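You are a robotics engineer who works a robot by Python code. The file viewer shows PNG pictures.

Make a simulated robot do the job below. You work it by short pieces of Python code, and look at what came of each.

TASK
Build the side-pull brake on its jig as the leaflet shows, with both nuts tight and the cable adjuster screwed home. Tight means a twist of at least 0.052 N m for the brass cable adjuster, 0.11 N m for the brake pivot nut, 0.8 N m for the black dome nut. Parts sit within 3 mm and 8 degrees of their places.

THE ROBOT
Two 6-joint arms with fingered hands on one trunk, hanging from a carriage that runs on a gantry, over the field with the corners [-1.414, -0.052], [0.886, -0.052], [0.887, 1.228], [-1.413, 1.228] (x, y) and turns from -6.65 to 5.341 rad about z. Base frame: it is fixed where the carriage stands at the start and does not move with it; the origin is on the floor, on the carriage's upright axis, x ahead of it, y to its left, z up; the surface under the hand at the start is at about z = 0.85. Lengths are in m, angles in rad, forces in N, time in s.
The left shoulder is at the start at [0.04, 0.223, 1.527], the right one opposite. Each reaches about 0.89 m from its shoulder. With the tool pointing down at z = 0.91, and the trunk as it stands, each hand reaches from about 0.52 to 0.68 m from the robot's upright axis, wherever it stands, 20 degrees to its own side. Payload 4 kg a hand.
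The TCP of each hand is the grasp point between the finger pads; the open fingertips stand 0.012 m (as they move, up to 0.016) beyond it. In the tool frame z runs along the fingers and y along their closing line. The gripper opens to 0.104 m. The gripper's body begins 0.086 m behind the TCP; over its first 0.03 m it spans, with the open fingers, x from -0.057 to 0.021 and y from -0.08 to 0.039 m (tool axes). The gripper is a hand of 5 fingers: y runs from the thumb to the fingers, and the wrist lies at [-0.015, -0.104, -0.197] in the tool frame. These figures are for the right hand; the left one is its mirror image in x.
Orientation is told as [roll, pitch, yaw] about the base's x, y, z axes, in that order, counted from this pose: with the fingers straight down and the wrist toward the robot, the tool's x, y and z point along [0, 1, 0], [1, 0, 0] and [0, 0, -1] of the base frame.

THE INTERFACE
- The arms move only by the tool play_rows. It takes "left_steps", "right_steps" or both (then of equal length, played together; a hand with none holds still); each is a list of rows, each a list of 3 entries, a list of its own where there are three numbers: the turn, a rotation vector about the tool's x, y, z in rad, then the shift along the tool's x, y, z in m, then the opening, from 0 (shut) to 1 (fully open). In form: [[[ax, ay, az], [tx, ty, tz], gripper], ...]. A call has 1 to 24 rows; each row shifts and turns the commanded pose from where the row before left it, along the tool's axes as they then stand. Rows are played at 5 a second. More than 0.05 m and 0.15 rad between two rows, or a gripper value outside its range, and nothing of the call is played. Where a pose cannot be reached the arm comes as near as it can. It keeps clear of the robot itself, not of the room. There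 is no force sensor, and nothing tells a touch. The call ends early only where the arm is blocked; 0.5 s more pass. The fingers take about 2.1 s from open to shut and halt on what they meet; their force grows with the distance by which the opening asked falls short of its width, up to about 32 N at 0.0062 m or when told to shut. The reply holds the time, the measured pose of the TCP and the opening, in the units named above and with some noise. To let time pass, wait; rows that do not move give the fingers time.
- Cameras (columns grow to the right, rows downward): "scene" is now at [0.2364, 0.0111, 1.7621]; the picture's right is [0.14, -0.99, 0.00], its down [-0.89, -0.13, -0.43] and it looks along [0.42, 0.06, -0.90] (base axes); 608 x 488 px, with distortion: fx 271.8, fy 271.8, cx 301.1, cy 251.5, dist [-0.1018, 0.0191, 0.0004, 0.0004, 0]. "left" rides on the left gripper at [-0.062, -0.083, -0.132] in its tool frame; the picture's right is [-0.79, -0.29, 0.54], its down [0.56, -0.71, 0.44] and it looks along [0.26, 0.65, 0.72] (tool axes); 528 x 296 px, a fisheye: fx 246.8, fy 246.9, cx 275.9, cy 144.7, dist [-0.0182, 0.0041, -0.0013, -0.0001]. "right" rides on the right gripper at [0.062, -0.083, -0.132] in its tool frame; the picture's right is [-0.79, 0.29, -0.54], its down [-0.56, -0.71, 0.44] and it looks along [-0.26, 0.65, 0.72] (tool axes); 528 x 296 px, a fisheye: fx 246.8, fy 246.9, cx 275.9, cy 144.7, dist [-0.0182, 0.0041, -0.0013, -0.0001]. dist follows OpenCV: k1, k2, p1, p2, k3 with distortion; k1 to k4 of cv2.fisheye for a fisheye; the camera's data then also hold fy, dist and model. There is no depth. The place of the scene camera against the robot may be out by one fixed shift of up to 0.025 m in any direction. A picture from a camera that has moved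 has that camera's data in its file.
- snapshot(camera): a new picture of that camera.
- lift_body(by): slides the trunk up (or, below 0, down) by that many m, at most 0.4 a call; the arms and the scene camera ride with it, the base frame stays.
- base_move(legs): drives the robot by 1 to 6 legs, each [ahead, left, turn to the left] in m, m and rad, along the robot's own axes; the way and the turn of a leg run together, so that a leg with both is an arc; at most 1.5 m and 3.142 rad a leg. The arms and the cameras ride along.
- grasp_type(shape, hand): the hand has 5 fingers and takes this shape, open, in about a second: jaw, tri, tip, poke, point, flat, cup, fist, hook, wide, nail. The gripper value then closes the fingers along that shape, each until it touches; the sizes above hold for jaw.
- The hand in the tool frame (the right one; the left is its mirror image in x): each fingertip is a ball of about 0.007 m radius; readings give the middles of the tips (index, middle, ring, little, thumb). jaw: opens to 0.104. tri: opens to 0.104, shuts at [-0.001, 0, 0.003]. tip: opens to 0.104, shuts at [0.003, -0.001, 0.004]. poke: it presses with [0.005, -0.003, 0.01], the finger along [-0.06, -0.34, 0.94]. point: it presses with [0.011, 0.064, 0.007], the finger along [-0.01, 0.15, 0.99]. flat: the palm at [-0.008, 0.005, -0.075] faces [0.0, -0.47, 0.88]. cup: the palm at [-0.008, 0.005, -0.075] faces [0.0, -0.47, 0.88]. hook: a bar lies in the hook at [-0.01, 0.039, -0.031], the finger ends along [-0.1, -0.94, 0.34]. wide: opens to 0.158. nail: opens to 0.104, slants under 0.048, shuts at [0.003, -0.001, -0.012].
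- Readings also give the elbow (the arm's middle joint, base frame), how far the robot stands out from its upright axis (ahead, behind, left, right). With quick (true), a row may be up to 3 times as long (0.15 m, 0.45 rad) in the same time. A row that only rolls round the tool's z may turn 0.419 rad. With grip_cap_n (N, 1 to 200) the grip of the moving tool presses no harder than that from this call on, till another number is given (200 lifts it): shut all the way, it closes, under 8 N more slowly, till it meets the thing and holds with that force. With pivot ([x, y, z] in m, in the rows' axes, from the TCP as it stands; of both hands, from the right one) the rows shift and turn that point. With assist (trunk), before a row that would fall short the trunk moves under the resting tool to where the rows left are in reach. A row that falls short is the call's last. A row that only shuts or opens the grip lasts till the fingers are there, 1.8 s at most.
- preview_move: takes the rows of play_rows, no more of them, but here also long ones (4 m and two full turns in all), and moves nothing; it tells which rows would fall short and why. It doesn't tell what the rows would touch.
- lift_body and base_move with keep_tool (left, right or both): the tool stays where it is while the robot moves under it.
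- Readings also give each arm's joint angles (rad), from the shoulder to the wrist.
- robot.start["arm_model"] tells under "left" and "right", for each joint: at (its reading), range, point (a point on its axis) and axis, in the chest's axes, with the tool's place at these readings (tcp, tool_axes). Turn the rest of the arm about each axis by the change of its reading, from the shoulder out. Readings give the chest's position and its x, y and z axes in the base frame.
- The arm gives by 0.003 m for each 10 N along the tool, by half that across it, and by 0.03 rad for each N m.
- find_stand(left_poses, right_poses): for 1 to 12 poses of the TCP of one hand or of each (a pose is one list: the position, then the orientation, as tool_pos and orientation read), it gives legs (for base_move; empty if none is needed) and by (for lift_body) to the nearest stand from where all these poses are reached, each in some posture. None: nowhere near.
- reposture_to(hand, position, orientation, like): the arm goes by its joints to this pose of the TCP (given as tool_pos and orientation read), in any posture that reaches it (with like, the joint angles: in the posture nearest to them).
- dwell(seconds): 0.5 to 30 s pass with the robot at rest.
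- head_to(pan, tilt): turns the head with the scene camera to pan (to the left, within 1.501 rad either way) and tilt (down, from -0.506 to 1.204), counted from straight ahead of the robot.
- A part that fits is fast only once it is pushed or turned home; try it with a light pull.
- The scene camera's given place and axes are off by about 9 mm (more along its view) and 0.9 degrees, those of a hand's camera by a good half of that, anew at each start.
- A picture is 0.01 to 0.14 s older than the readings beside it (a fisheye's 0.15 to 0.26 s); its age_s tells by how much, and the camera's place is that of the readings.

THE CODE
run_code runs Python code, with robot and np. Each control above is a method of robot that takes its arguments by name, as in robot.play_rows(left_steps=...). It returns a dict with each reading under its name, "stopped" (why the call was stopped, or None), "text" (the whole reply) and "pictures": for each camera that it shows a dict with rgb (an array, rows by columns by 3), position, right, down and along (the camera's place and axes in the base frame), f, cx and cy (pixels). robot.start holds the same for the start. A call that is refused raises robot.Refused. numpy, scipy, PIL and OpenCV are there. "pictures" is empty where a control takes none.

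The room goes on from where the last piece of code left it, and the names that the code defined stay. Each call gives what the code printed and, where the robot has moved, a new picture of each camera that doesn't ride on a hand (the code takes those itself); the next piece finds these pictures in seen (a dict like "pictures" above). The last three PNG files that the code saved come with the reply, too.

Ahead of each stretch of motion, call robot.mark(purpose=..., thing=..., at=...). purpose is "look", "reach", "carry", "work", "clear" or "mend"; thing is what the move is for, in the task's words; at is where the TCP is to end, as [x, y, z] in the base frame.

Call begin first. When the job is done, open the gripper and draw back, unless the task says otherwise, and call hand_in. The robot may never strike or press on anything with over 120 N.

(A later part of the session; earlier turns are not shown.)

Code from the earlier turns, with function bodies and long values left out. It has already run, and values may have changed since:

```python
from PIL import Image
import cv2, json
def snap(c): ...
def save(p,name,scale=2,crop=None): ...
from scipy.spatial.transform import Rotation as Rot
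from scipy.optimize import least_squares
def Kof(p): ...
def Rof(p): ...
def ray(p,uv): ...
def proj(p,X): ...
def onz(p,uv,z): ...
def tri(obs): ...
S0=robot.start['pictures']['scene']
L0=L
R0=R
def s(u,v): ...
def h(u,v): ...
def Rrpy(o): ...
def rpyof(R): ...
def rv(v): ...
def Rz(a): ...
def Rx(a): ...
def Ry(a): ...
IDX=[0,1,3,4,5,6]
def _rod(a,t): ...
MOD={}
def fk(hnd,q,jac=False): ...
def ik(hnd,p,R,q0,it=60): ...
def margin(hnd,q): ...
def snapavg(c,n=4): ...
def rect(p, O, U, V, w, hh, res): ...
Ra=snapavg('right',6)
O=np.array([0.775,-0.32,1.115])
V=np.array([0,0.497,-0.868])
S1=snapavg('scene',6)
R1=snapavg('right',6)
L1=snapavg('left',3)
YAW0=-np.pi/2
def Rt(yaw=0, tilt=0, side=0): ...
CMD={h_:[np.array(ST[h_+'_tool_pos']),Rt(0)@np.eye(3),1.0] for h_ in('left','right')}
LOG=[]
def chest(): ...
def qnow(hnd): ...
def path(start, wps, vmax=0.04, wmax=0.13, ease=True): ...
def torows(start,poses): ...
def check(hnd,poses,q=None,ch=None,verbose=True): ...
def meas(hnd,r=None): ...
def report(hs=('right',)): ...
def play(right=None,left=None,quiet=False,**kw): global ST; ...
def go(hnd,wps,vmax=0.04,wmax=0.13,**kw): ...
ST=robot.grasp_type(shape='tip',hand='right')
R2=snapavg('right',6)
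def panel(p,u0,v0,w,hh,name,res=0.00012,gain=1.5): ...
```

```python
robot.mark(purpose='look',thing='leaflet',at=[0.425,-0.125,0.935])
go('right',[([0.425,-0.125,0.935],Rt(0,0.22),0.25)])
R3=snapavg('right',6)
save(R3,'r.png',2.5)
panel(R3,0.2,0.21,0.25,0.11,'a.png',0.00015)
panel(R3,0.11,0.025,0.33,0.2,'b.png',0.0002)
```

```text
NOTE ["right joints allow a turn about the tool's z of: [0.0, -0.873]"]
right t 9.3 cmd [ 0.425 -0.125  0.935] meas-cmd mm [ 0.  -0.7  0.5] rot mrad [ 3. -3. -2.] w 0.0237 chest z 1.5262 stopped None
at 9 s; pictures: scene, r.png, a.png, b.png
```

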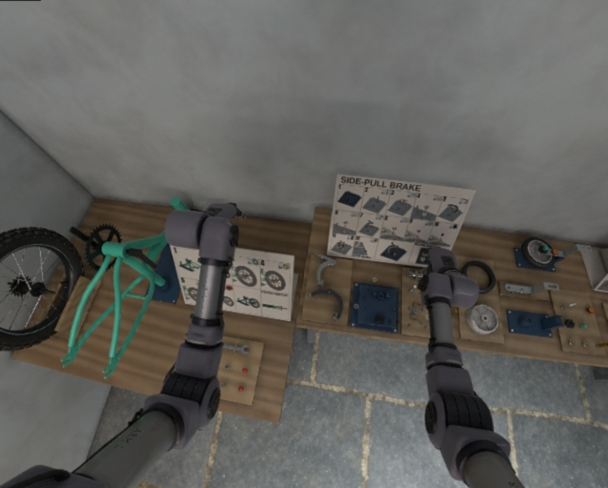

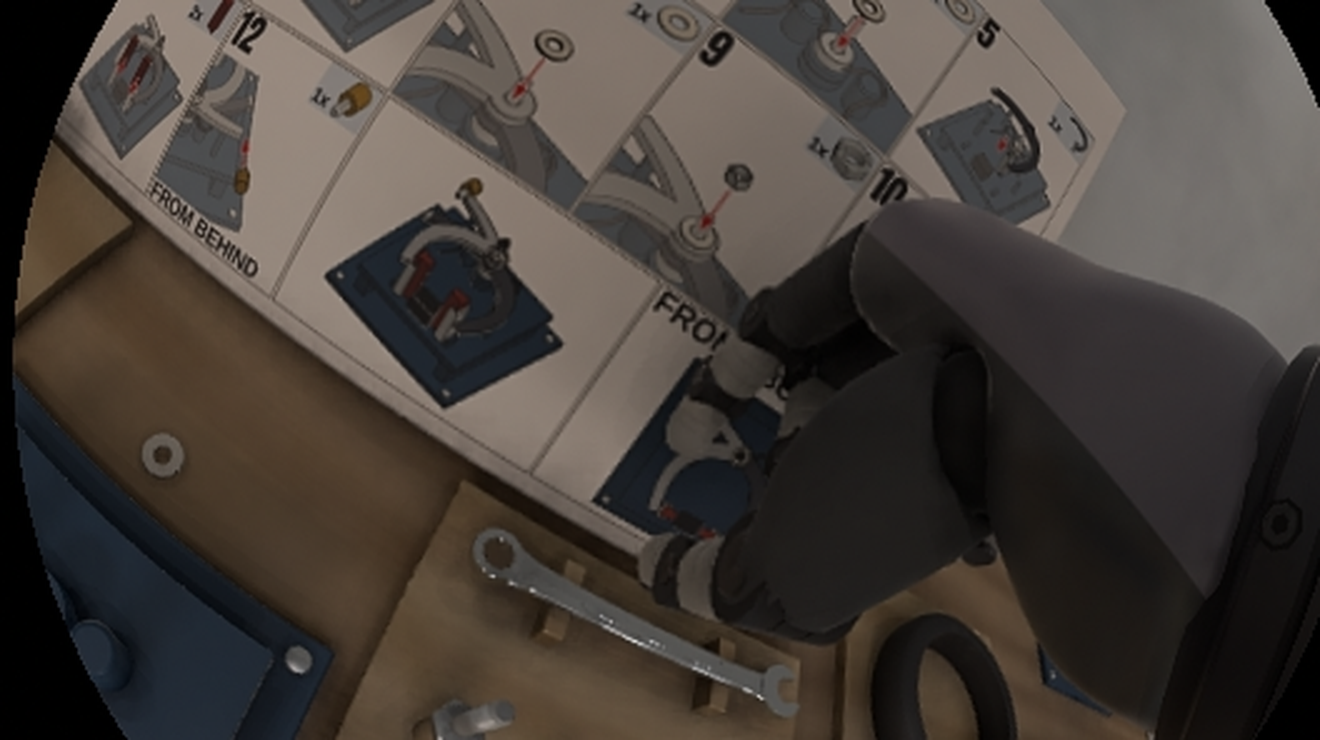

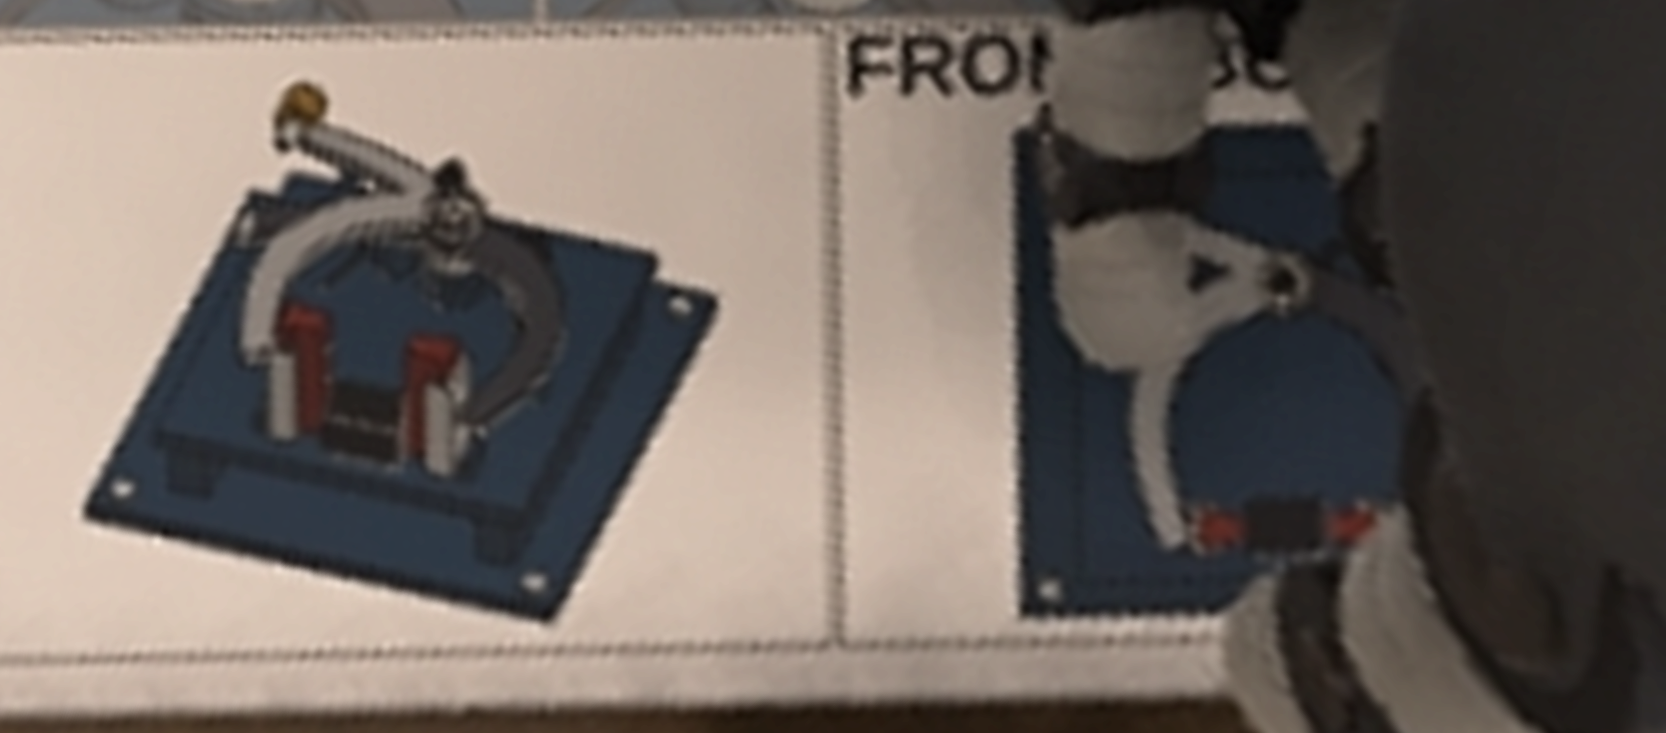

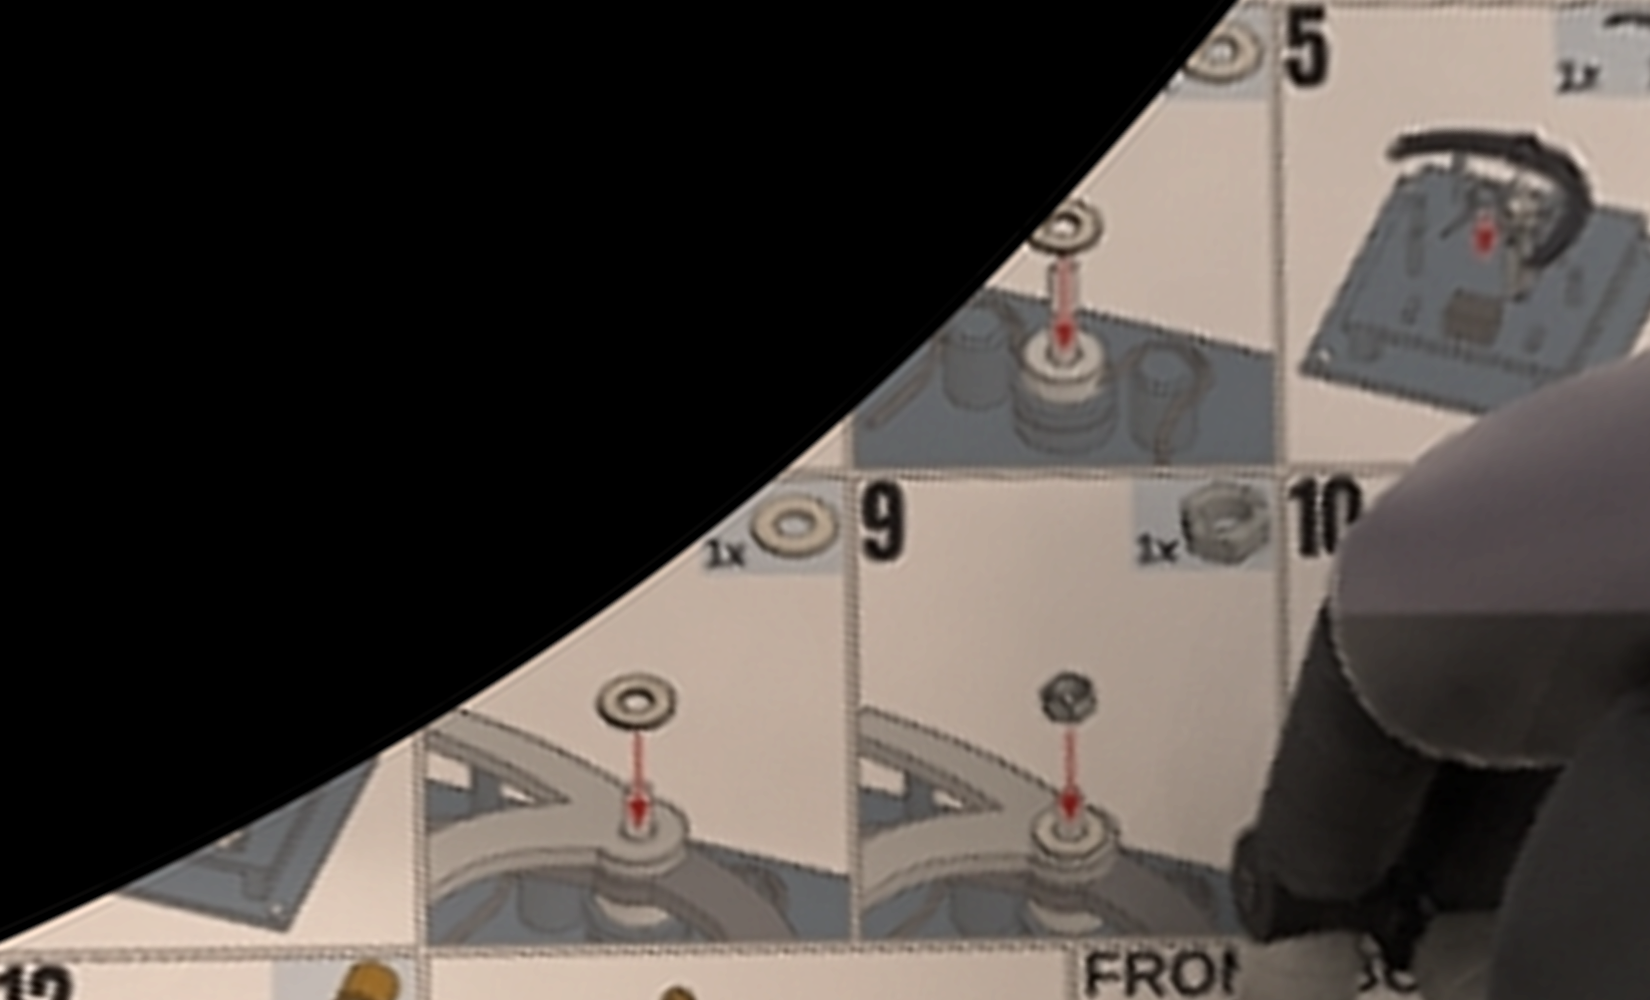

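```python
def cr(x0,y0,k): return lambda u,v:(x0+u/k-0.5,y0+v/k-0.5)
r0=cr(0,60,7);r1=cr(40,180,6);l0=cr(380,0,7);s1=cr(300,235,7);r3=cr(0,0,2.5)
for n,o in dict(
 bolt_top=[(R0,r0(262,1052)),(R3,r3(503,711)),(R1,r1(915,380))],
 hole=[(R0,r0(434,638)),(R1,r1(497,314)),(L0,l0(903,828)),(S1,s1(563,425))],
 scr_bl=[(R0,r0(724,574)),(R1,r1(366,67)),(R2,r3(313,713))],
 scr_br=[(R0,r0(434,971)),(R1,r1(741,325)),(R3,r3(299,660))],
 scr_fl=[(R0,r0(420,308)),(R1,r1(137,449)),(L0,l0(403,917))],
 scr_fr=[(R0,r0(120,657)),(L0,l0(760,1380)),(S1,s1(665,666))],
 washer=[(R0,r0(674,820)),(R1,r1(580,115)),(R3,r3(163,455)),(R2,r3(496,724))],
 spring=[(R0,r0(132,999)),(R1,r1(847,621))],
 ring=[(R0,r0(521,1239)),(R1,r1(953,214)),(R3,r3(497,552))],
 dome=[(R0,r0(162,718)),(R1,r1(594,655)),(L0,l0(857,1308))],
 darkhole=[(R0,r0(805,224)),(L0,l0(412,440))],
 silverhole=[(R0,r0(1072,404)),(L0,l0(637,240)),(R2,r3(185,401))],
 ).items(): print(n,*tri(o))
print('nut',onz(R0,r0(595,675),0.862),'washerL',onz(S1,s1(392,497),0.858),onz(R1,r1(240,282),0.858))
print('adj',onz(S0,s(255,880),0.86),'washer3',onz(S1,s1(893,575),0.865),onz(S0,s(229,731),0.865))
CAMT={'right':(np.array([0.062,-0.083,-0.132]),np.array([[-0.79,0.29,-0.54],[-0.56,-0.71,0.44],[-0.26,0.65,0.72]]).T),
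      'left':(np.array([-0.062,-0.083,-0.132]),np.array([[-0.79,-0.29,0.54],[0.56,-0.71,0.44],[0.26,0.65,0.72]]).T)}
for nm,p_,st in (('R0',R0,robot.start),('R2',R2,LOG[0][3]),('R3',R3,LOG[1][3])):
    pp,RR=meas('right',st);print(nm,RR.T@(p_['position']-pp),(RR.T@Rof(p_)).T.ravel())
pp,RR=meas('left',robot.start);print(RR.T@(L0['position']-pp),(RR.T@Rof(L0)).T.ravel())
```

```text
bolt_top [ 0.4474 -0.0543  0.9173] [array([-1. ,  0.7]), array([-2.4, -1.2]), array([-0.2, -0.5])]
hole [ 0.548  -0.0148  0.9081] [array([-5.2, -2.1]), array([ 2. , -1.5]), array([7.3, 3. ]), array([-5.7, -0.1])]
scr_bl [ 0.6298 -0.0549  0.8512] [array([-0.7,  0.9]), array([-1.1, -1.1]), array([0.6, 0.5])]
scr_br [ 0.4914 -0.0551  0.8505] [array([-1.,  1.]), array([-0.9, -0.9]), array([-0.6, -0.2])]
scr_fl [0.6304 0.0805 0.8604] [array([-0.6, -1.3]), array([-1.8, -3.3]), array([1.9, 3.4])]
scr_fr [0.4876 0.0783 0.8705] [array([-4.2, -1.2]), array([6.3, 5.3]), array([-5.8, -1.5])]
washer [ 0.5668 -0.0852  0.8452] [array([-0.9,  1. ]), array([-1.1, -1.5]), array([0.2, 0.1]), array([0.1, 0.8])]
spring [0.4269 0.0113 0.8584] [array([-1.1,  0.9]), array([-1.4, -1. ])]
ring [ 0.4521 -0.1166  0.8694] [array([-1.,  1.]), array([-1., -1.]), array([-0.2,  0.1])]
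dome [0.4912 0.0532 0.8633] [array([-0.8, -1.6]), array([-2. , -3.7]), array([1.5, 4.2])]
darkhole [ 0.7228 -0.0094  0.8845] [array([ 1. , -1.7]), array([1.5, 1.7])]
silverhole [ 0.7224 -0.111   0.891 ] [array([-0.1, -1.4]), array([1.8, 2.7]), array([-1.2, -5.3])]
nut [ 0.5828 -0.0478  0.862 ] washerL [0.5986 0.014  0.858 ] [0.6228 0.0229 0.858 ]
adj [ 0.3041 -0.0089  0.86  ] washer3 [0.3558 0.0226 0.865 ] [0.3934 0.0202 0.865 ]
R0 [ 0.0612 -0.0829 -0.1335] [-0.7881  0.2902 -0.5428 -0.5596 -0.7051  0.4355 -0.2564  0.647   0.7181]
R2 [ 0.0603 -0.0817 -0.1327] [-0.7877  0.2881 -0.5445 -0.5589 -0.7061  0.4349 -0.2591  0.6469  0.7172]
R3 [ 0.0595 -0.0825 -0.132 ] [-0.7878  0.2887 -0.544  -0.5596 -0.7045  0.4365 -0.2573  0.6483  0.7166]
[-0.0598 -0.0807 -0.1325] [-0.7883 -0.2889  0.5433  0.5592 -0.7048  0.4366  0.2568  0.648   0.7171]
at 9 s; pictures: none, as the robot has not moved
```

```python
def orth(M):
    u,s_,vt=np.linalg.svd(M);return u@vt
CAMT={'right':(np.array([0.0608,-0.0825,-0.1326]),orth(np.array([[-0.7881,0.2895,-0.5435],[-0.5594,-0.7050,0.4360],[-0.2572,0.6475,0.7174]]).T)),
      'left':(np.array([-0.0608,-0.0825,-0.1326]),orth(np.array([[-0.7881,-0.2895,0.5435],[0.5594,-0.7050,0.4360],[0.2572,0.6475,0.7174]]).T))}
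def simcam(hnd,p,R):
    t,Rc=CAMT[hnd];M=R@Rc
    return dict(position=p+R@t,right=M[:,0],down=M[:,1],along=M[:,2],f=246.8,fy=246.9,cx=275.9,cy=144.7,dist=R0['dist'],model='fisheye')
PIV=np.array([0.56,-0.018,0.90])
def handpts(hnd,p,R):
    sx=1 if hnd=='right' else -1
    T=np.array([[0,0,0.01],[0.02,0.07,-0.04],[-0.055,0.06,-0.04],[0,-0.05,-0.05],[0.062,-0.083,-0.132],[-0.015,-0.104,-0.197],[-0.055,0,-0.1]])*[sx,1,1]
    return p+T@R.T
def searchleft(camdes,uvdes,c,C,n=30,seed=0):
    rng=np.random.default_rng(seed);res=[]
    def f(q):
        p,R=fk('left',q);p=c+C@p;R=C@R;cam=simcam('left',p,R);H=handpts('left',p,R)
        r_=MOD['left']['rng']
        return np.r_[(cam['position']-camdes)*100,(proj(cam,PIV)-uvdes)/15,np.maximum(0,0.945-H[:,2])*300,np.maximum(0,0.17-np.linalg.norm((H-PIV)[:,:2],axis=1))*100,np.maximum(0,0.12-np.minimum(q-r_[:,0],r_[:,1]-q))*50,np.maximum(0,0.04-((H[:,1]+0.167)*0.868+(H[:,2]-0.85)*0.497))*200]
    for i in range(n):
        q0=MOD['left']['at']+rng.normal(0,[.3,.2,.3,1,0.8,1.2]);q0=np.clip(q0,MOD['left']['rng'][:,0]+.01,MOD['left']['rng'][:,1]-.01)
        o=least_squares(f,q0,max_nfev=60);res.append((o.cost,o.x))
    res.sort(key=lambda t:t[0]);seen_=[]
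    for cst,q in res:
        if any(np.abs(q-s_).max()<0.3 for s_ in seen_):continue
        seen_.append(q);p,R=fk('left',q);p=c+C@p;R=C@R;cam=simcam('left',p,R)
        print('%.2f'%cst,'q',q.round(2),'tcp',p.round(3),'z',R[:,2].round(2),'y',R[:,1].round(2),'cam',cam['position'].round(3),'uv',proj(cam,PIV).round(),proj(cam,[0.45,-0.055,0.9]).round(),'wrist',handpts('left',p,R)[5].round(3))
        if len(seen_)>=4:break
    return seen_
c,C=chest()
for dz in (-0.08,):
    for cd in ([0.74,0.03,0.985],[0.72,0.09,0.98]):
        print(dz,cd);sols=searchleft(np.array(cd),np.array([440,120]),c+[0,0,dz],C)
```

```text
-0.08 [0.74, 0.03, 0.985]
0.11 q [ 0.31 -0.29  0.43 -2.48 -1.86  2.71] tcp [ 0.897 -0.003  1.041] z [ 0.72 -0.69 -0.03] y [0.25 0.22 0.94] cam [0.742 0.028 0.988] uv [440. 119.] [514.  33.] wrist [0.739 0.12  0.945]
8.03 q [ 0.32 -0.25  1.16  1.14 -0.65 -1.43] tcp [ 0.696 -0.117  0.95 ] z [-0.48 -0.48 -0.73] y [-0.48 -0.56  0.68] cam [0.755 0.034 0.994] uv [484. 122.] [464.  86.] wrist [0.852 0.026 1.024]
8.03 q [ 0.36 -0.22  0.7  -1.39  0.61  1.  ] tcp [ 0.696 -0.117  0.95 ] z [-0.48 -0.48 -0.73] y [-0.48 -0.56  0.68] cam [0.755 0.034 0.994] uv [484. 122.] [464.  86.] wrist [0.852 0.026 1.024]
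13.49 q [ 0.15 -0.3   1.41  1.12 -1.89  2.35] tcp [0.629 0.117 1.013] z [-0.95 -0.11  0.28] y [-0.26  0.74 -0.62] cam [0.769 0.03  0.982] uv [487.  98.] [493. 133.] wrist [0.847 0.072 1.033]
-0.08 [0.72, 0.09, 0.98]
8.41 q [ 0.04 -0.29  1.43  1.34 -0.44 -1.6 ] tcp [ 0.721 -0.068  0.95 ] z [-0.39 -0.66 -0.65] y [-0.26 -0.6   0.76] cam [0.74  0.096 0.977] uv [483. 131.] [488.  93.] wrist [0.837 0.116 0.998]
10.99 q [ 0.14 -0.32  0.68 -2.46 -1.9   2.62] tcp [0.909 0.059 1.046] z [ 0.82 -0.57 -0.03] y [0.22 0.26 0.94] cam [0.75  0.066 0.994] uv [452. 119.] [471.  45.] wrist [0.733 0.156 0.95 ]
22.93 q [-0.03 -0.32  1.49  1.25 -1.67  2.3 ] tcp [0.612 0.132 1.013] z [-0.84 -0.34  0.42] y [-0.53  0.66 -0.53] cam [0.761 0.082 0.956] uv [492.  92.] [478. 112.] wrist [0.834 0.14  0.996]
54.48 q [ 0.36 -0.41  0.74 -1.32 -1.91  0.92] tcp [0.928 0.119 0.948] z [ 0.46  0.75 -0.46] y [ 0.83 -0.55 -0.06] cam [0.78  0.043 0.961] uv [432.  92.] [320. 127.] wrist [0.755 0.034 1.06 ]
at 9 s; pictures: none, as the robot has not moved
```

```python
c,C=chest()
qL=np.array([0.32,-0.25,1.16,1.14,-0.65,-1.43])
p,R=fk('left',qL);pL=c+C@p;RL=C@R
print(pL)
PL=path(CMD['left'],[(pL,RL,0.1)],0.04,0.13)
check('left',PL)
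n=len(PL)
PR=path(CMD['right'],[([0.447,-0.05,0.955+0.08],Rt(0.5),0.2)],0.14/n*1.02,0.13)
check('right',PR)
print(robot.preview_move(left_steps=torows(CMD['left'],PL))['text'])
```

```text
[ 0.696  -0.118   1.0309]
check left n 9 err 0.0000 margin 0.14 jump 0.28 q [ 0.32 -0.25  1.16  1.14 -0.65 -1.43]
check right n 8 err 0.0000 margin 0.49 jump 0.13 q [ 0.25  0.19  1.56  0.5  -1.24 -0.52]
left hand would fall short: row 4, 5, 6, 7, 8, 9 (row 4: the arm would meet the robot's body; short by 0.003 m and 0.017 rad; the last pose is in reach with the trunk moved by 0.05 m; with assist the robot looks for a place from which the rows are in reach)
left fingertips at the last pose, as now bent (base frame): [[0.658, -0.144, 1.068], [0.672, -0.159, 1.067], [0.69, -0.172, 1.07], [0.718, -0.177, 1.079], [0.723, -0.086, 0.989]]
at 9 s; pictures: scene
```

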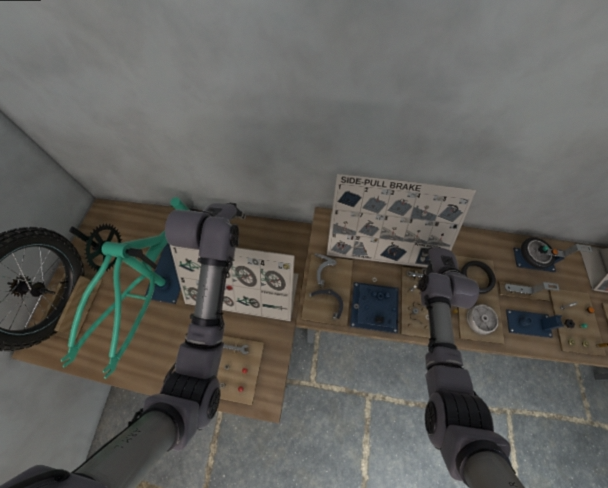

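```python
def prev(hnd,poses,start=None):
    t=robot.preview_move(**{hnd+'_steps':torows(start or CMD[hnd],poses)})['text']
    return t.split('\n')[0]
c,C=chest()
for q1 in (0.0,0.15,0.3,0.45,0.6):
    o=[]
    for q2 in (-0.1,-0.14,-0.18,-0.22,-0.26,-0.3,-0.35):
        q=np.array([q1,q2,1.3,0,-1.1,0]);p,R=fk('left',q)
        t=prev('left',[(c+C@p,C@R,0.3)])
        o.append('ok' if t.startswith('every') else ('B' if 'body' in t else t[:60]))
    print(q1,o)
```

```text
0.0 ['ok', 'ok', 'ok', 'B', 'B', 'B', 'B']
0.15 ['ok', 'ok', 'ok', 'B', 'B', 'B', 'B']
0.3 ['ok', 'ok', 'ok', 'B', 'B', 'B', 'B']
0.45 ['ok', 'ok', 'ok', 'ok', 'B', 'B', 'B']
0.6 ['ok', 'ok', 'ok', 'ok', 'ok', 'ok', 'B']
at 9 s; pictures: scene
```

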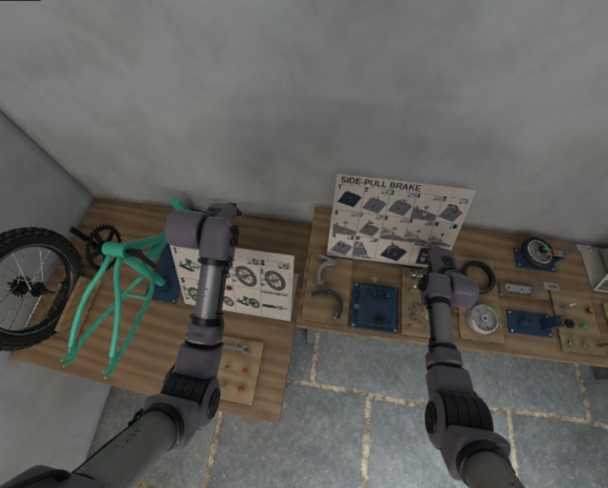

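```python
def q2lim(q1): return np.interp(q1,[0.3,0.45,0.6],[-0.19,-0.225,-0.3])
def margin(hnd,q):
    r=MOD[hnd]['rng'];return min(np.minimum(q-r[:,0],r[:,1]-q).min(),q[1]-q2lim(q[0]))
def searchleft(camdes,uvdes,c,C,n=25,seed=0,tgt=None,zmin=0.945):
    tgt=PIV if tgt is None else tgt
    rng=np.random.default_rng(seed);res=[]
    def f(q):
        p,R=fk('left',q);p=c+C@p;R=C@R;cam=simcam('left',p,R);H=handpts('left',p,R)
        r_=MOD['left']['rng'];d=tgt-cam['position'];d/=np.linalg.norm(d)
        return np.r_[(cam['position']-camdes)*70,(ray(cam,uvdes)-d)*15,np.maximum(0,zmin-H[:,2])*300,np.maximum(0,0.16-np.linalg.norm((H-PIV)[:,:2],axis=1))*100,np.maximum(0,0.12-np.minimum(q-r_[:,0],r_[:,1]-q))*50,max(0,q2lim(q[0])+0.015-q[1])*200,np.maximum(0,0.04-((H[:,1]+0.167)*0.868+(H[:,2]-0.85)*0.497))*200]
    for i in range(n):
        q0=np.array([0.32,-0.17,1.16,1.14,-0.65,-1.43])+rng.normal(0,[.2,.1,.3,0.7,0.6,1.]);q0=np.clip(q0,MOD['left']['rng'][:,0]+.01,MOD['left']['rng'][:,1]-.01)
        o=least_squares(f,q0,max_nfev=60);res.append((o.cost,o.x))
    res.sort(key=lambda t:t[0]);seen_=[]
    for cst,q in res:
        if any(np.abs(q-s_).max()<0.3 for s_ in seen_):continue
        seen_.append(q);p,R=fk('left',q);p=c+C@p;R=C@R;cam=simcam('left',p,R)
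        print('%.2f'%cst,'q',q.round(2),'tcp',p.round(3),'z',R[:,2].round(2),'y',R[:,1].round(2),'cam',cam['position'].round(3),'uv',proj(cam,tgt).round(),proj(cam,[0.45,-0.055,0.9]).round(),'wrist',handpts('left',p,R)[5].round(3))
        if len(seen_)>=3:break
    return seen_
for cd,uv in (([0.75,0.02,0.985],[430,120]),([0.75,-0.02,0.99],[420,70]),([0.75,0.06,0.99],[430,130])):
    print(cd);sols=searchleft(np.array(cd),np.array(uv),c+[0,0,-0.08],C,n=12)
```

```text
[0.75, 0.02, 0.985]
5.25 q [ 0.4  -0.2   1.05  1.23 -0.79 -1.48] tcp [ 0.693 -0.116  0.951] z [-0.55 -0.39 -0.74] y [-0.55 -0.49  0.67] cam [0.773 0.024 0.997] uv [465. 126.] [442.  97.] wrist [0.868 0.001 1.026]
11.78 q [ 0.23 -0.18  1.28  1.32 -1.88  2.32] tcp [0.666 0.095 1.014] z [-0.92 -0.12  0.36] y [-0.32  0.75 -0.57] cam [0.803 0.01  0.968] uv [464.  96.] [477. 122.] wrist [0.885 0.05  1.013]
[0.75, -0.02, 0.99]
6.11 q [ 0.61 -0.23  0.81  1.04 -0.84 -1.64] tcp [ 0.684 -0.152  0.952] z [-0.4  -0.4  -0.82] y [-0.79 -0.31  0.53] cam [ 0.773 -0.02   1.005] uv [457.  61.] [413.  46.] wrist [ 0.851 -0.053  1.062]
6.11 q [ 0.7  -0.17  0.28 -1.61  0.75  0.87] tcp [ 0.684 -0.152  0.952] z [-0.4  -0.4  -0.82] y [-0.79 -0.31  0.53] cam [ 0.773 -0.02   1.005] uv [457.  61.] [413.  46.] wrist [ 0.851 -0.053  1.062]
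7.80 q [ 0.32 -0.18  1.14  1.32 -1.9   2.02] tcp [0.662 0.087 1.022] z [-0.88  0.02  0.47] y [-0.35  0.63 -0.69] cam [ 0.789 -0.016  0.984] uv [434.  42.] [463.  69.] wrist [0.877 0.028 1.01 ]
[0.75, 0.06, 0.99]
4.56 q [ 0.24 -0.18  1.22  1.38 -0.74 -1.5 ] tcp [ 0.71  -0.086  0.951] z [-0.59 -0.46 -0.66] y [-0.41 -0.54  0.74] cam [0.779 0.063 0.985] uv [457. 146.] [449. 117.] wrist [0.879 0.05  1.002]
15.59 q [ 0.09 -0.18  1.45  1.41 -1.76  2.51] tcp [0.665 0.102 1.021] z [-0.88 -0.32  0.35] y [-0.46  0.77 -0.44] cam [0.812 0.048 0.961] uv [466. 109.] [466. 128.] wrist [0.888 0.094 1.01 ]
at 9 s; pictures: none, as the robot has not moved
```

```python
print('leaflet2 corner',tri([(S0,(355,190)),(S1,(295,254))]),tri([(S0,(311,215)),(S1,(292,321))]))
qL=np.array([0.34,-0.175,1.16,1.3,-0.77,-1.49])
p,R=fk('left',qL);pL=c+C@p;RL=C@R
cam=simcam('left',pL-[0,0,0.08],RL);print(handpts('left',pL-[0,0,0.08],RL),cam['position'],proj(cam,PIV),proj(cam,[0.45,-0.055,0.9]))
PL=path(CMD['left'],[(pL,RL,0.1)],0.04,0.13)
check('left',PL);print(prev('left',PL))
n=len(PL)
PR=path(CMD['right'],[([0.447,-0.05,0.955+0.08],Rt(0.6),0.2)],0.13/n*1.02,0.13)
print(prev('right',PR))
```

```text
leaflet2 corner (array([ 0.8185, -0.0758,  1.0374]), [array([-2.8,  1.4]), array([-0.9, -3.3])]) (array([0.8113, 0.0758, 0.8586]), [array([-5.1,  1.6]), array([-1.4, -6.3])])
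[[ 0.705  -0.1194  0.9574]
 [ 0.6852 -0.1161  1.0434]
 [ 0.7402 -0.1668  1.0325]
 [ 0.763  -0.0675  0.963 ]
 [ 0.7835  0.0322  0.9991]
 [ 0.8816  0.0151  1.0252]
 [ 0.8032 -0.1099  1.0309]] [0.7844 0.0313 0.9998] [479.2583 133.3433] [458.7148 104.9357]
check left n 9 err 0.0000 margin 0.00 jump 0.28 q [ 0.34 -0.17  1.16  1.3  -0.77 -1.49]
every row is in reach
every row is in reach
at 9 s; pictures: scene
```

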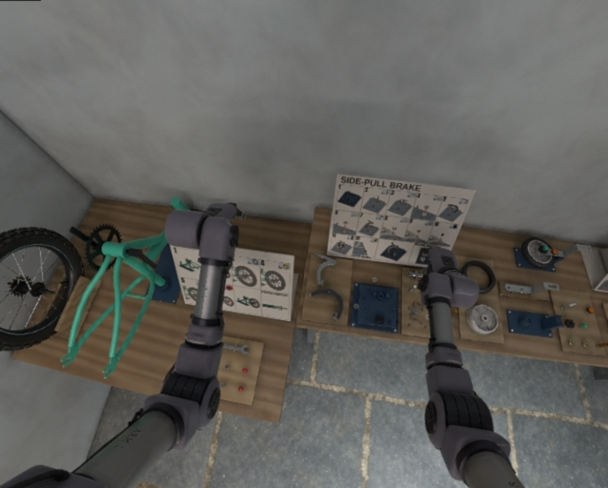

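```python
VIEWS={'S0':('scene',S0),'S1':('scene',S1),'L0':('left',L0),'L1':('left',L1),'R0':('right',Ra),'R1':('right',R1),'R2':('right',R2),'R3':('right',R3)}
VIEWS['R0'][1]['position']=R0['position']
MOUNT={k:np.zeros(6) for k in('scene','left','right')}
DELTA={}
def mk(p,pos,M):
    q=dict(p);q['position']=pos;q['right'],q['down'],q['along']=M[:,0],M[:,1],M[:,2];return q
def corr(p,cam,d=None,m=None):
    m=MOUNT[cam] if m is None else m;M=Rof(p);pos=p['position']+M@m[3:];M=M@rv(m[:3])
    if d is not None: pos=pos+d[3:];M=rv(d[:3])@M
    return mk(p,pos,M)
def VW(n): return corr(VIEWS[n][1],VIEWS[n][0],DELTA.get(n))
def gray(p): 
    if 'g' not in p:p['g']=cv2.cvtColor(p['rgb'],cv2.COLOR_RGB2GRAY).astype(np.float32)
    return p['g']
def patch(p,X,U,V_,half,res):
    n=int(round(half/res));a=np.arange(-n,n+1)*res;u,v=np.meshgrid(a,a)
    uv=proj(p,(X+u[...,None]*U+v[...,None]*V_).reshape(-1,3)).reshape(2*n+1,2*n+1,2).astype(np.float32)
    H,W=p['rgb'].shape[:2]
    ok=uv[...,0].min()>=0 and uv[...,1].min()>=0 and uv[...,0].max()<=W-1 and uv[...,1].max()<=H-1
    return cv2.remap(gray(p),uv[...,0],uv[...,1],cv2.INTER_CUBIC),ok
def match(pref,p,X,U,V_,half,res,srch,blur=1.0):
    U=np.array(U,float);V_=np.array(V_,float)
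    a,ok=patch(pref,X,U,V_,half,res);b,_=patch(p,X,U,V_,half+srch,res)
    if not ok or a.std()<3:return None
    a=cv2.GaussianBlur(a,(0,0),blur);b=cv2.GaussianBlur(b,(0,0),blur)
    m=cv2.matchTemplate(b,a,cv2.TM_CCOEFF_NORMED);j,i=np.unravel_index(m.argmax(),m.shape)
    if not(0<i<m.shape[1]-1 and 0<j<m.shape[0]-1):return None
    di=0.5*(m[j,i-1]-m[j,i+1])/(m[j,i-1]-2*m[j,i]+m[j,i+1]);dj=0.5*(m[j-1,i]-m[j+1,i])/(m[j-1,i]-2*m[j,i]+m[j+1,i])
    cc=(m.shape[0]-1)/2;Y=X+(i+di-cc)*res*U+(j+dj-cc)*res*V_
    if not patch(p,Y,U,V_,half,half/3)[1]:return None
    return proj(p,Y),m[j,i]
for v in VIEWS.values():gray(v[1])
OBS={};PTS={}
def addpt(name,X,obs,sig=0.5):
    PTS[name]=np.array(X,float);OBS[name]={k:(np.array(uv,float),sig) for k,uv in obs.items()}
# leaflet points
k=0
for u in np.arange(0.04,0.44,0.03):
    for v in np.arange(0.03,0.31,0.03):
        X=O+u*np.array([-1,0,0])+v*V;o={}
        for n in('R0','R2','R3','S0','S1'):
            m=match(VW('R1'),VW(n),X,[-1,0,0],V,0.02,0.0007,0.03 if n[0]=='S' else 0.018,2.0)
            if m and m[1]>0.8:o[n]=m[0]
        if len(o)>=2:
            o['R1']=proj(VW('R1'),X);addpt('lf%d'%k,X,o);k+=1
print(k,{n:sum(n in o for o in OBS.values()) for n in VIEWS})
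save(L1,'l.png',2.5)
```

```text
111 {'S0': 109, 'S1': 32, 'L0': 0, 'L1': 0, 'R0': 68, 'R1': 111, 'R2': 53, 'R3': 40}
at 9 s; pictures: l.png
```

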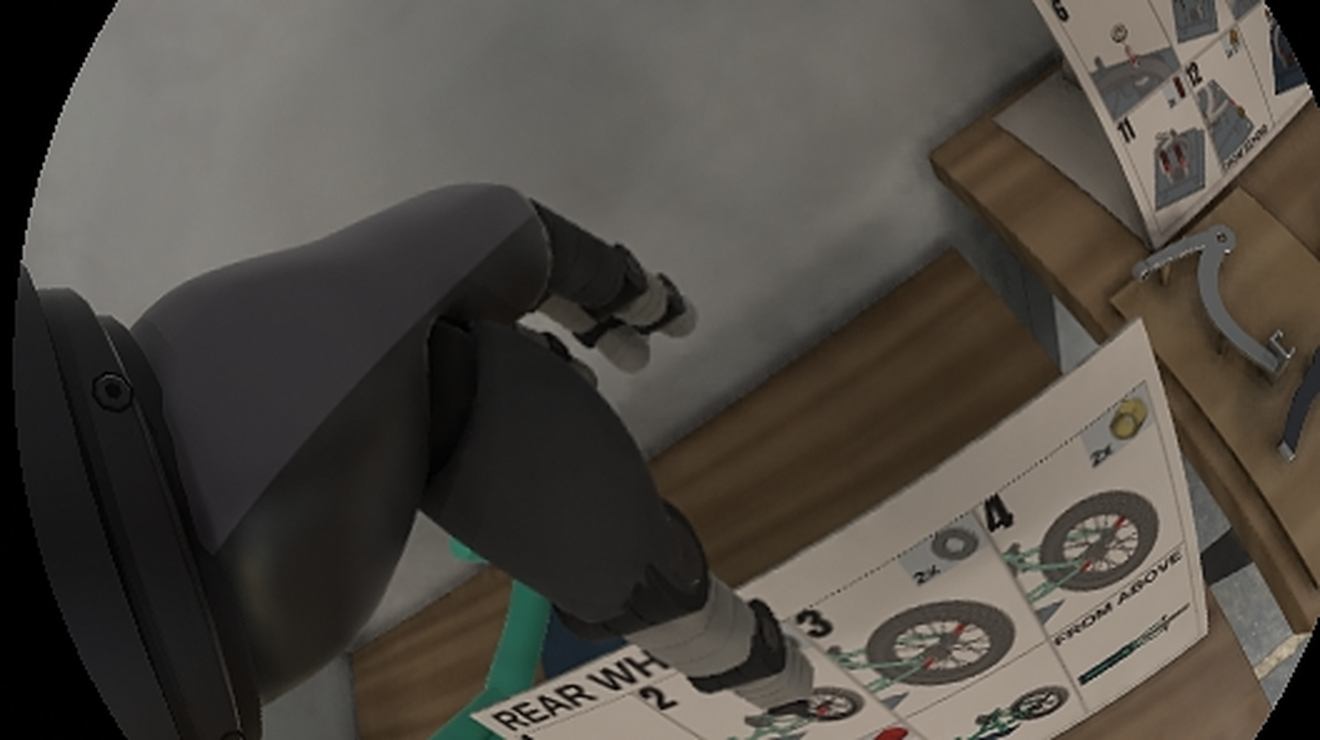

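```python
from scipy.sparse import lil_matrix
def man(name,obs,sig=0.5):
    X,_=tri([(VW(k),uv) for k,uv in obs.items()]);addpt(name,X,obs,sig)
def addobs(name,view,uv,sig=0.5): OBS[name][view]=(np.array(uv,float),sig)
man('hole',dict(R0=r0(434,638),R1=r1(497,314),L0=l0(903,828),S1=s1(563,425)),1.0)
man('scr_bl',dict(R0=r0(724,574),R1=r1(366,67),R2=r3(313,713),S1=s1(393,345),S0=s(391,406)))
man('scr_br',dict(R0=r0(434,971),R1=r1(741,325),R3=r3(299,660),S0=s(371,592)))
man('scr_fl',dict(R0=r0(420,308),R1=r1(137,449),L0=l0(403,917),S1=s1(370,626),S0=s(200,381)))
man('scr_fr',dict(R0=r0(120,657),L0=l0(760,1380),S1=s1(665,666),S0=s(171,562)))
man('washerB',dict(R0=r0(674,820),R1=r1(580,115),R3=r3(163,455),R2=r3(496,724),L0=l0(987,725),S1=s1(520,311),S0=s(425,496)))
man('spring',dict(R0=r0(132,999),R1=r1(847,621),S1=s1(808,529),S0=s(261,665)))
man('ring',dict(R0=r0(521,1239),R1=r1(953,214),R3=r3(497,552)))
man('darkhole',dict(R0=r0(805,224),L0=l0(412,440),S1=s1(205,399),R1=r3(121,446)))
man('silverhole',dict(R0=r0(1072,404),L0=l0(637,240),R2=r3(185,401),L1=r3(1221,238),R1=r3(204,331),S1=s1(230,188)))
man('l2top',dict(L1=r3(1141,319),S0=(355,190),S1=(295,254)),1.5)
man('l2bot',dict(L1=r3(1207,634),S0=s(260,177),S1=(292,321),L0=h(740,160),R0=h(270,144)),1.5)
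man('l1bot',dict(L1=r3(1155,249),R2=r3(207,345),R1=r3(220,303),S1=s1(190,135),S0=s(537,283)),1.0)
man('bolt_top',dict(R0=r0(262,1052),R3=r3(503,711),R1=r1(915,380)),1.0)
FING=[]
def ba(fixmount=False,verbose=True,skip=()):
    vs=[v for v in VIEWS];ps=[p for p in PTS if p not in skip and len(OBS[p])>=2];cams=['scene','left','right']
    x0=np.r_[np.concatenate([MOUNT[c_] for c_ in cams]),np.concatenate([DELTA.get(v,np.zeros(6)) for v in vs]),np.concatenate([PTS[p] for p in ps])]
    ov=18;op=18+6*len(vs)
    byv={v:[(i,)+OBS[p][v] for i,p in enumerate(ps) if v in OBS[p]] for v in vs}
    arr={v:(np.array([b[0] for b in byv[v]],int),np.array([b[1] for b in byv[v]]).reshape(-1,2),np.array([b[2] for b in byv[v]])) for v in vs}
    M0={v:Rof(VIEWS[v][1]) for v in vs}
    def f(x):
        P=x[op:].reshape(-1,3);out=[]
        for j,v in enumerate(vs):
            cam,p=VIEWS[v];ci=cams.index(cam);d=x[ov+6*j:ov+6*j+6];i,uv,sg=arr[v]
            if len(i):
                e=(proj(corr(p,cam,d,x[6*ci:6*ci+6]),P[i]).reshape(-1,2)-uv)/sg[:,None]
                n=np.linalg.norm(e,axis=1,keepdims=True);e=e/(1+(n/2)**2)**0.35
                out.append(e.ravel())
            out.append(d/np.array([.002]*3+[.0007]*3))
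        out.append(x[:18]/np.array([.015]*3+[.015]*3+([.008]*3+[.004]*3)*2))
        for hnd,T,uv,sg in FING:
            ci=cams.index(hnd);out.append((proj(corr(simcam(hnd,np.zeros(3),np.eye(3)),hnd,None,x[6*ci:6*ci+6]),T)-uv)/sg)
        return np.concatenate(out)
    n=len(f(x0));Sp=lil_matrix((n,len(x0)),dtype=int);r=0
    for j,v in enumerate(vs):
        ci=cams.index(VIEWS[v][0])
        for i in arr[v][0]:
            Sp[r:r+2,6*ci:6*ci+6]=1;Sp[r:r+2,ov+6*j:ov+6*j+6]=1;Sp[r:r+2,op+3*i:op+3*i+3]=1;r+=2
        for k in range(6):Sp[r+k,ov+6*j+k]=1
        r+=6
    Sp[r:,:18]=1
    from scipy.optimize._numdiff import approx_derivative,group_columns
    Sp=Sp.tocsr();grp=group_columns(Sp);x=x0.copy();lam=1e-6
    for it in range(25):
        e=f(x);J=approx_derivative(f,x,method='2-point',abs_step=1e-7,sparsity=(Sp,grp));H=(J.T@J).toarray();g=J.T@e
        while True:
            dx=-np.linalg.solve(H+lam*np.diag(np.diag(H)),g)
            if (f(x+dx)**2).sum()<=(e**2).sum() or lam>1e3:break
            lam*=10
        x+=dx;lam=max(lam/10,1e-9)
        if np.abs(dx).max()<5e-6:break
    sd=np.sqrt(np.diag(np.linalg.inv(H)))
    for i,c_ in enumerate(cams):
        MOUNT[c_]=x[6*i:6*i+6]
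        if verbose:print(c_,(MOUNT[c_]*1000).round(1),'sd',(sd[6*i:6*i+6]*1000).round(1))
    for j,v in enumerate(vs):DELTA[v]=x[ov+6*j:ov+6*j+6]
    for i,p in enumerate(ps):PTS[p]=x[op+3*i:op+3*i+3]
    if verbose:
        for v in vs:
            i,uv,sg=arr[v]
            if len(i):print(v,len(i),'med px %.2f'%np.median(np.linalg.norm(proj(VW(v),x[op:].reshape(-1,3)[i]).reshape(-1,2)-uv,axis=1)),(DELTA[v]*1000).round(1))
        for i,p in enumerate(ps):
            if not p.startswith(('lf','_')):print(p,PTS[p],'sd',(sd[op+3*i:op+3*i+3]*1000).round(1),{k:round(float(np.linalg.norm(proj(VW(k),PTS[p])-o[0])),1) for k,o in OBS[p].items()})
ba()
```

```text
scene [  1.3 -23.8  -8.6   3.4  11.1   5.8] sd [3.2 3.4 4.2 3.  3.1 3.2]
left [-5.6  0.5  7.5 -2.   4.8 -2.4] sd [5.7 5.8 5.3 2.6 2.6 2.7]
right [-0.6 -7.3  1.1  1.6 -1.4 -1.9] sd [2.8 2.5 3.2 1.6 1.7 1.8]
S0 118 med px 0.18 [-5.4 -0.1 -3.  -0.  -1.  -0. ]
S1 43 med px 0.19 [ 0.2 -5.7  3.3  1.   0.   0. ]
L0 7 med px 0.30 [ 0.9  1.4 -0.4 -0.4  0.2 -0.2]
L1 4 med px 0.34 [-0.9  0.6  0.3 -0.1 -0.3  0.2]
R0 80 med px 0.13 [ 0.3 -0.3  0.1  0.4  0.8 -0.1]
R1 122 med px 0.10 [-1.3 -2.   0.3 -0.  -0.1  0.6]
R2 57 med px 0.10 [ 1.4  1.3 -0.9 -1.1  0.2 -0.1]
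R3 44 med px 0.14 [ 0.4  0.5  0.2  0.4  0.2 -0.4]
hole [ 0.5541 -0.0121  0.8926] sd [1.4 1.4 3.7] {'R0': 0.2, 'R1': 0.2, 'L0': 0.3, 'S1': 0.7}
scr_bl [ 0.6301 -0.0527  0.8577] sd [0.9 0.9 3.4] {'R0': 0.4, 'R1': 0.2, 'R2': 0.2, 'S1': 0.2, 'S0': 0.3}
scr_br [ 0.4924 -0.053   0.8565] sd [1.  1.  3.6] {'R0': 0.1, 'R1': 0.3, 'R3': 0.1, 'S0': 0.3}
scr_fl [0.6293 0.0852 0.8584] sd [1.4 1.2 3.5] {'R0': 0.2, 'R1': 0.2, 'L0': 0.1, 'S1': 0.3, 'S0': 0.6}
scr_fr [0.4918 0.0839 0.8574] sd [1.4 1.3 3.5] {'R0': 0.3, 'L0': 0.5, 'S1': 0.3, 'S0': 0.2}
washerB [ 0.5675 -0.0827  0.8504] sd [0.9 0.9 3.1] {'R0': 0.3, 'R1': 0.2, 'R3': 0.3, 'R2': 0.8, 'L0': 0.5, 'S1': 0.2, 'S0': 0.2}
spring [0.4283 0.0126 0.8658] sd [1.3 1.3 3.7] {'R0': 0.2, 'R1': 0.1, 'S1': 0.3, 'S0': 0.4}
ring [ 0.4538 -0.1142  0.8736] sd [1.  1.1 3.3] {'R0': 0.3, 'R1': 0.2, 'R3': 0.2}
darkhole [ 0.7188 -0.0041  0.8824] sd [1.4 1.1 3.3] {'R0': 0.4, 'L0': 0.0, 'S1': 0.1, 'R1': 0.3}
silverhole [ 0.7203 -0.1083  0.8887] sd [1.  0.9 3.2] {'R0': 0.5, 'L0': 0.2, 'R2': 0.2, 'L1': 0.1, 'R1': 0.1, 'S1': 0.7}
l2top [ 0.8459 -0.0688  0.983 ] sd [3.  3.1 6.8] {'L1': 0.7, 'S0': 2.9, 'S1': 2.9}
l2bot [0.8571 0.0762 0.781 ] sd [3.  3.1 7.1] {'L1': 0.2, 'S0': 0.5, 'S1': 8.6, 'L0': 8.0, 'R0': 8.7}
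l1bot [ 0.7451 -0.1484  0.8566] sd [1.5 1.7 4. ] {'L1': 0.5, 'R2': 0.4, 'R1': 1.7, 'S1': 1.1, 'S0': 0.6}
bolt_top [ 0.4481 -0.0523  0.9227] sd [1.2 1.2 3.7] {'R0': 0.1, 'R3': 0.3, 'R1': 1.4}
at 9 s; pictures: none, as the robot has not moved
```

```python
save(S1,'a.png',10,(260,235,320,335));save(S0,'b.png',8,(300,110,375,230))
print(tri([(VW('L1'),r3(1141,319)),(VW('S1'),(294.5,254))]))
print(tri([(VW('L0'),h(740,160)),(VW('S0'),s(260,177)),(VW('R0'),h(270,144))]))
print(tri([(VW('L1'),r3(1207,634)),(VW('S1'),(291,321))]))
for z in (0.94,0.96,0.98,1.0):print(onz(VW('L1'),r3(1141,319),z),proj(VW('S0'),onz(VW('L1'),r3(1141,319),z)))
```

```text
(array([ 0.8429, -0.0739,  0.9784]), [array([-1.7, -3.2]), array([-0.3,  1.2])])
(array([0.8997, 0.0781, 0.7336]), [array([2.8, 2.4]), array([ 0.3, -2.2]), array([-0.7, -0.3])])
(array([0.8415, 0.0826, 0.7147]), [array([ 0.2, -0.9]), array([-0.4,  0.3])])
[ 0.8276 -0.0839  0.94  ] [354.4633 203.3388]
[ 0.8362 -0.0765  0.96  ] [353.4541 197.861 ]
[ 0.8448 -0.069   0.98  ] [352.4123 192.2359]
[ 0.8533 -0.0616  1.    ] [351.3367 186.459 ]
at 9 s; pictures: a.png, b.png
```

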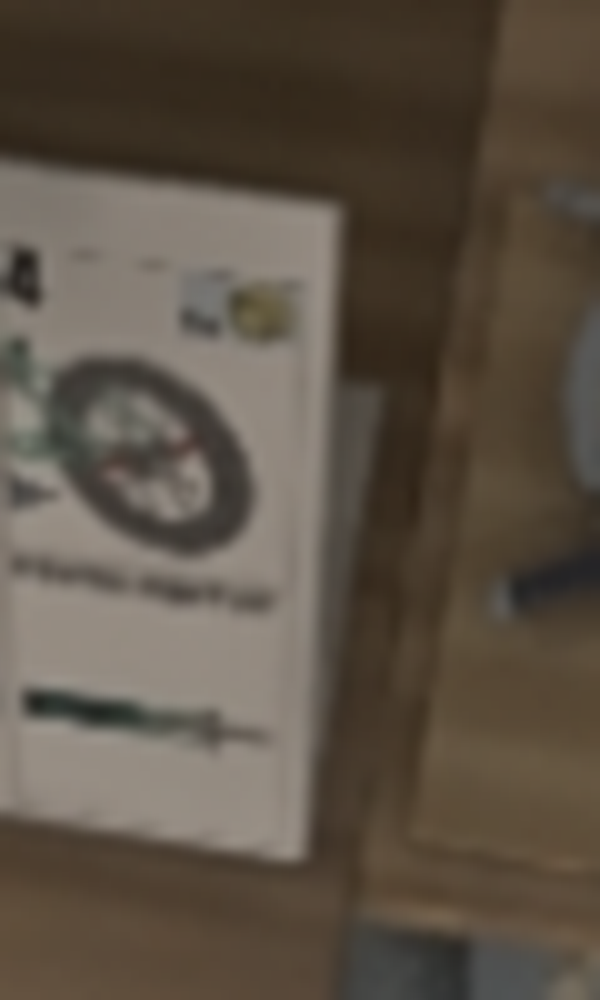

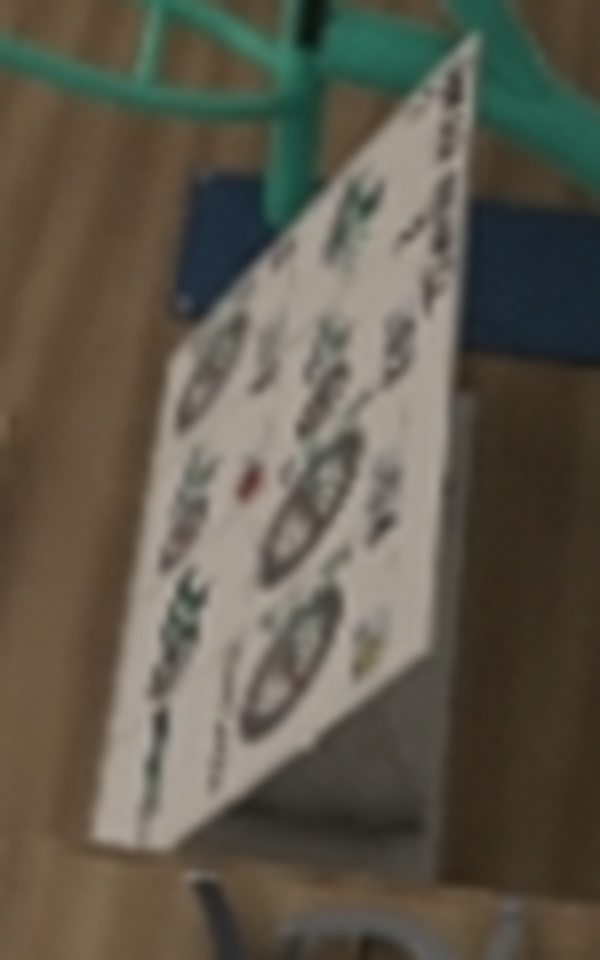

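```python
for k in('l2bot','l2top'):PTS.pop(k);OBS.pop(k)
PIV=np.array([0.554,-0.012,0.905])
sols=searchleft(np.array([0.76,0.085,0.99]),np.array([430,130]),c+[0,0,-0.08],C,n=6,zmin=0.95)
qL=sols[0]
p,R=fk('left',qL);pL=c+C@p;RL=C@R
PL=path(CMD['left'],[((CMD['left'][0]+pL)/2+[0.03,0.02,0.0],CMD['left'][1]@rv(0.5*Rot.from_matrix(CMD['left'][1].T@RL).as_rotvec()),0.55),(pL,RL,0.1)],0.04,0.13)
check('left',PL);print(prev('left',PL))
n=len(PL)
PR=path(CMD['right'],[([0.448,-0.048,0.96+0.08],Rt(0.6),0.2)],0.134/n*1.02,0.13)
print(prev('right',PR),len(PR))
```

```text
2.65 q [ 0.15 -0.18  1.34  1.4  -0.75 -1.52] tcp [ 0.716 -0.064  0.956] z [-0.59 -0.5  -0.64] y [-0.4  -0.51  0.76] cam [0.784 0.087 0.984] uv [449. 142.] [442. 123.] wrist [0.884 0.077 1.001]
check left n 10 err 0.0000 margin 0.01 jump 0.26 q [ 0.15 -0.18  1.34  1.4  -0.75 -1.52]
every row is in reach
every row is in reach 10
at 9 s; pictures: scene
```

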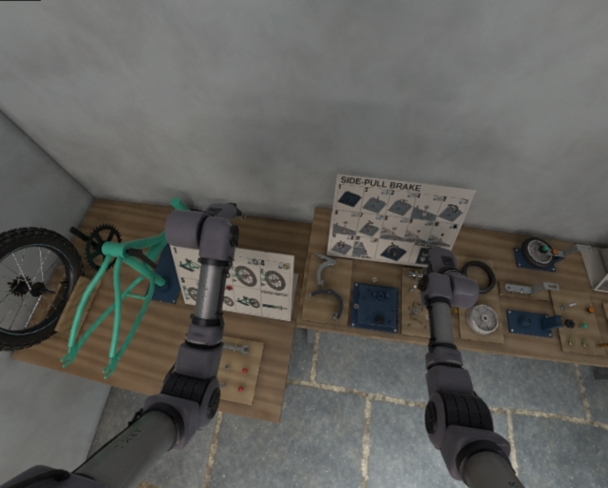

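```python
robot.mark(purpose='reach',thing='pivot bolt',at=[0.448,-0.048,0.96])
play(right=PR,left=PL)
def view(name,cam,n=5):
    p=snapavg(cam,n);gray(p);VIEWS[name]=(cam,p)
    if cam!='scene':p['tips']=np.array(ST[cam+'_fingertips']);p['cmd']=(CMD[cam][0].copy(),CMD[cam][1].copy());p['meas']=meas(cam)
    return p
view('R4','right');view('L2','left')
save(VIEWS['R4'][1],'r.png',2.5);save(VIEWS['L2'][1],'l.png',2.5)
```

```text
NOTE ["left joints allow a turn about the tool's z of: [2.094, 0.0]", "right joints allow a turn about the tool's z of: [3.142, -1.571]"]
right t 12.1 cmd [ 0.448 -0.048  1.04 ] meas-cmd mm [-1.8  0.3  0.6] rot mrad [-1. -1. -0.] w 0.0208 chest z 1.5262 stopped None
left t 12.1 cmd [ 0.7159 -0.0636  1.0359] meas-cmd mm [-1.  -0.5  0.5] rot mrad [ 4. -1. -0.] w 0.013 chest z 1.5262 stopped None
at 12 s; pictures: scene, r.png, l.png
```

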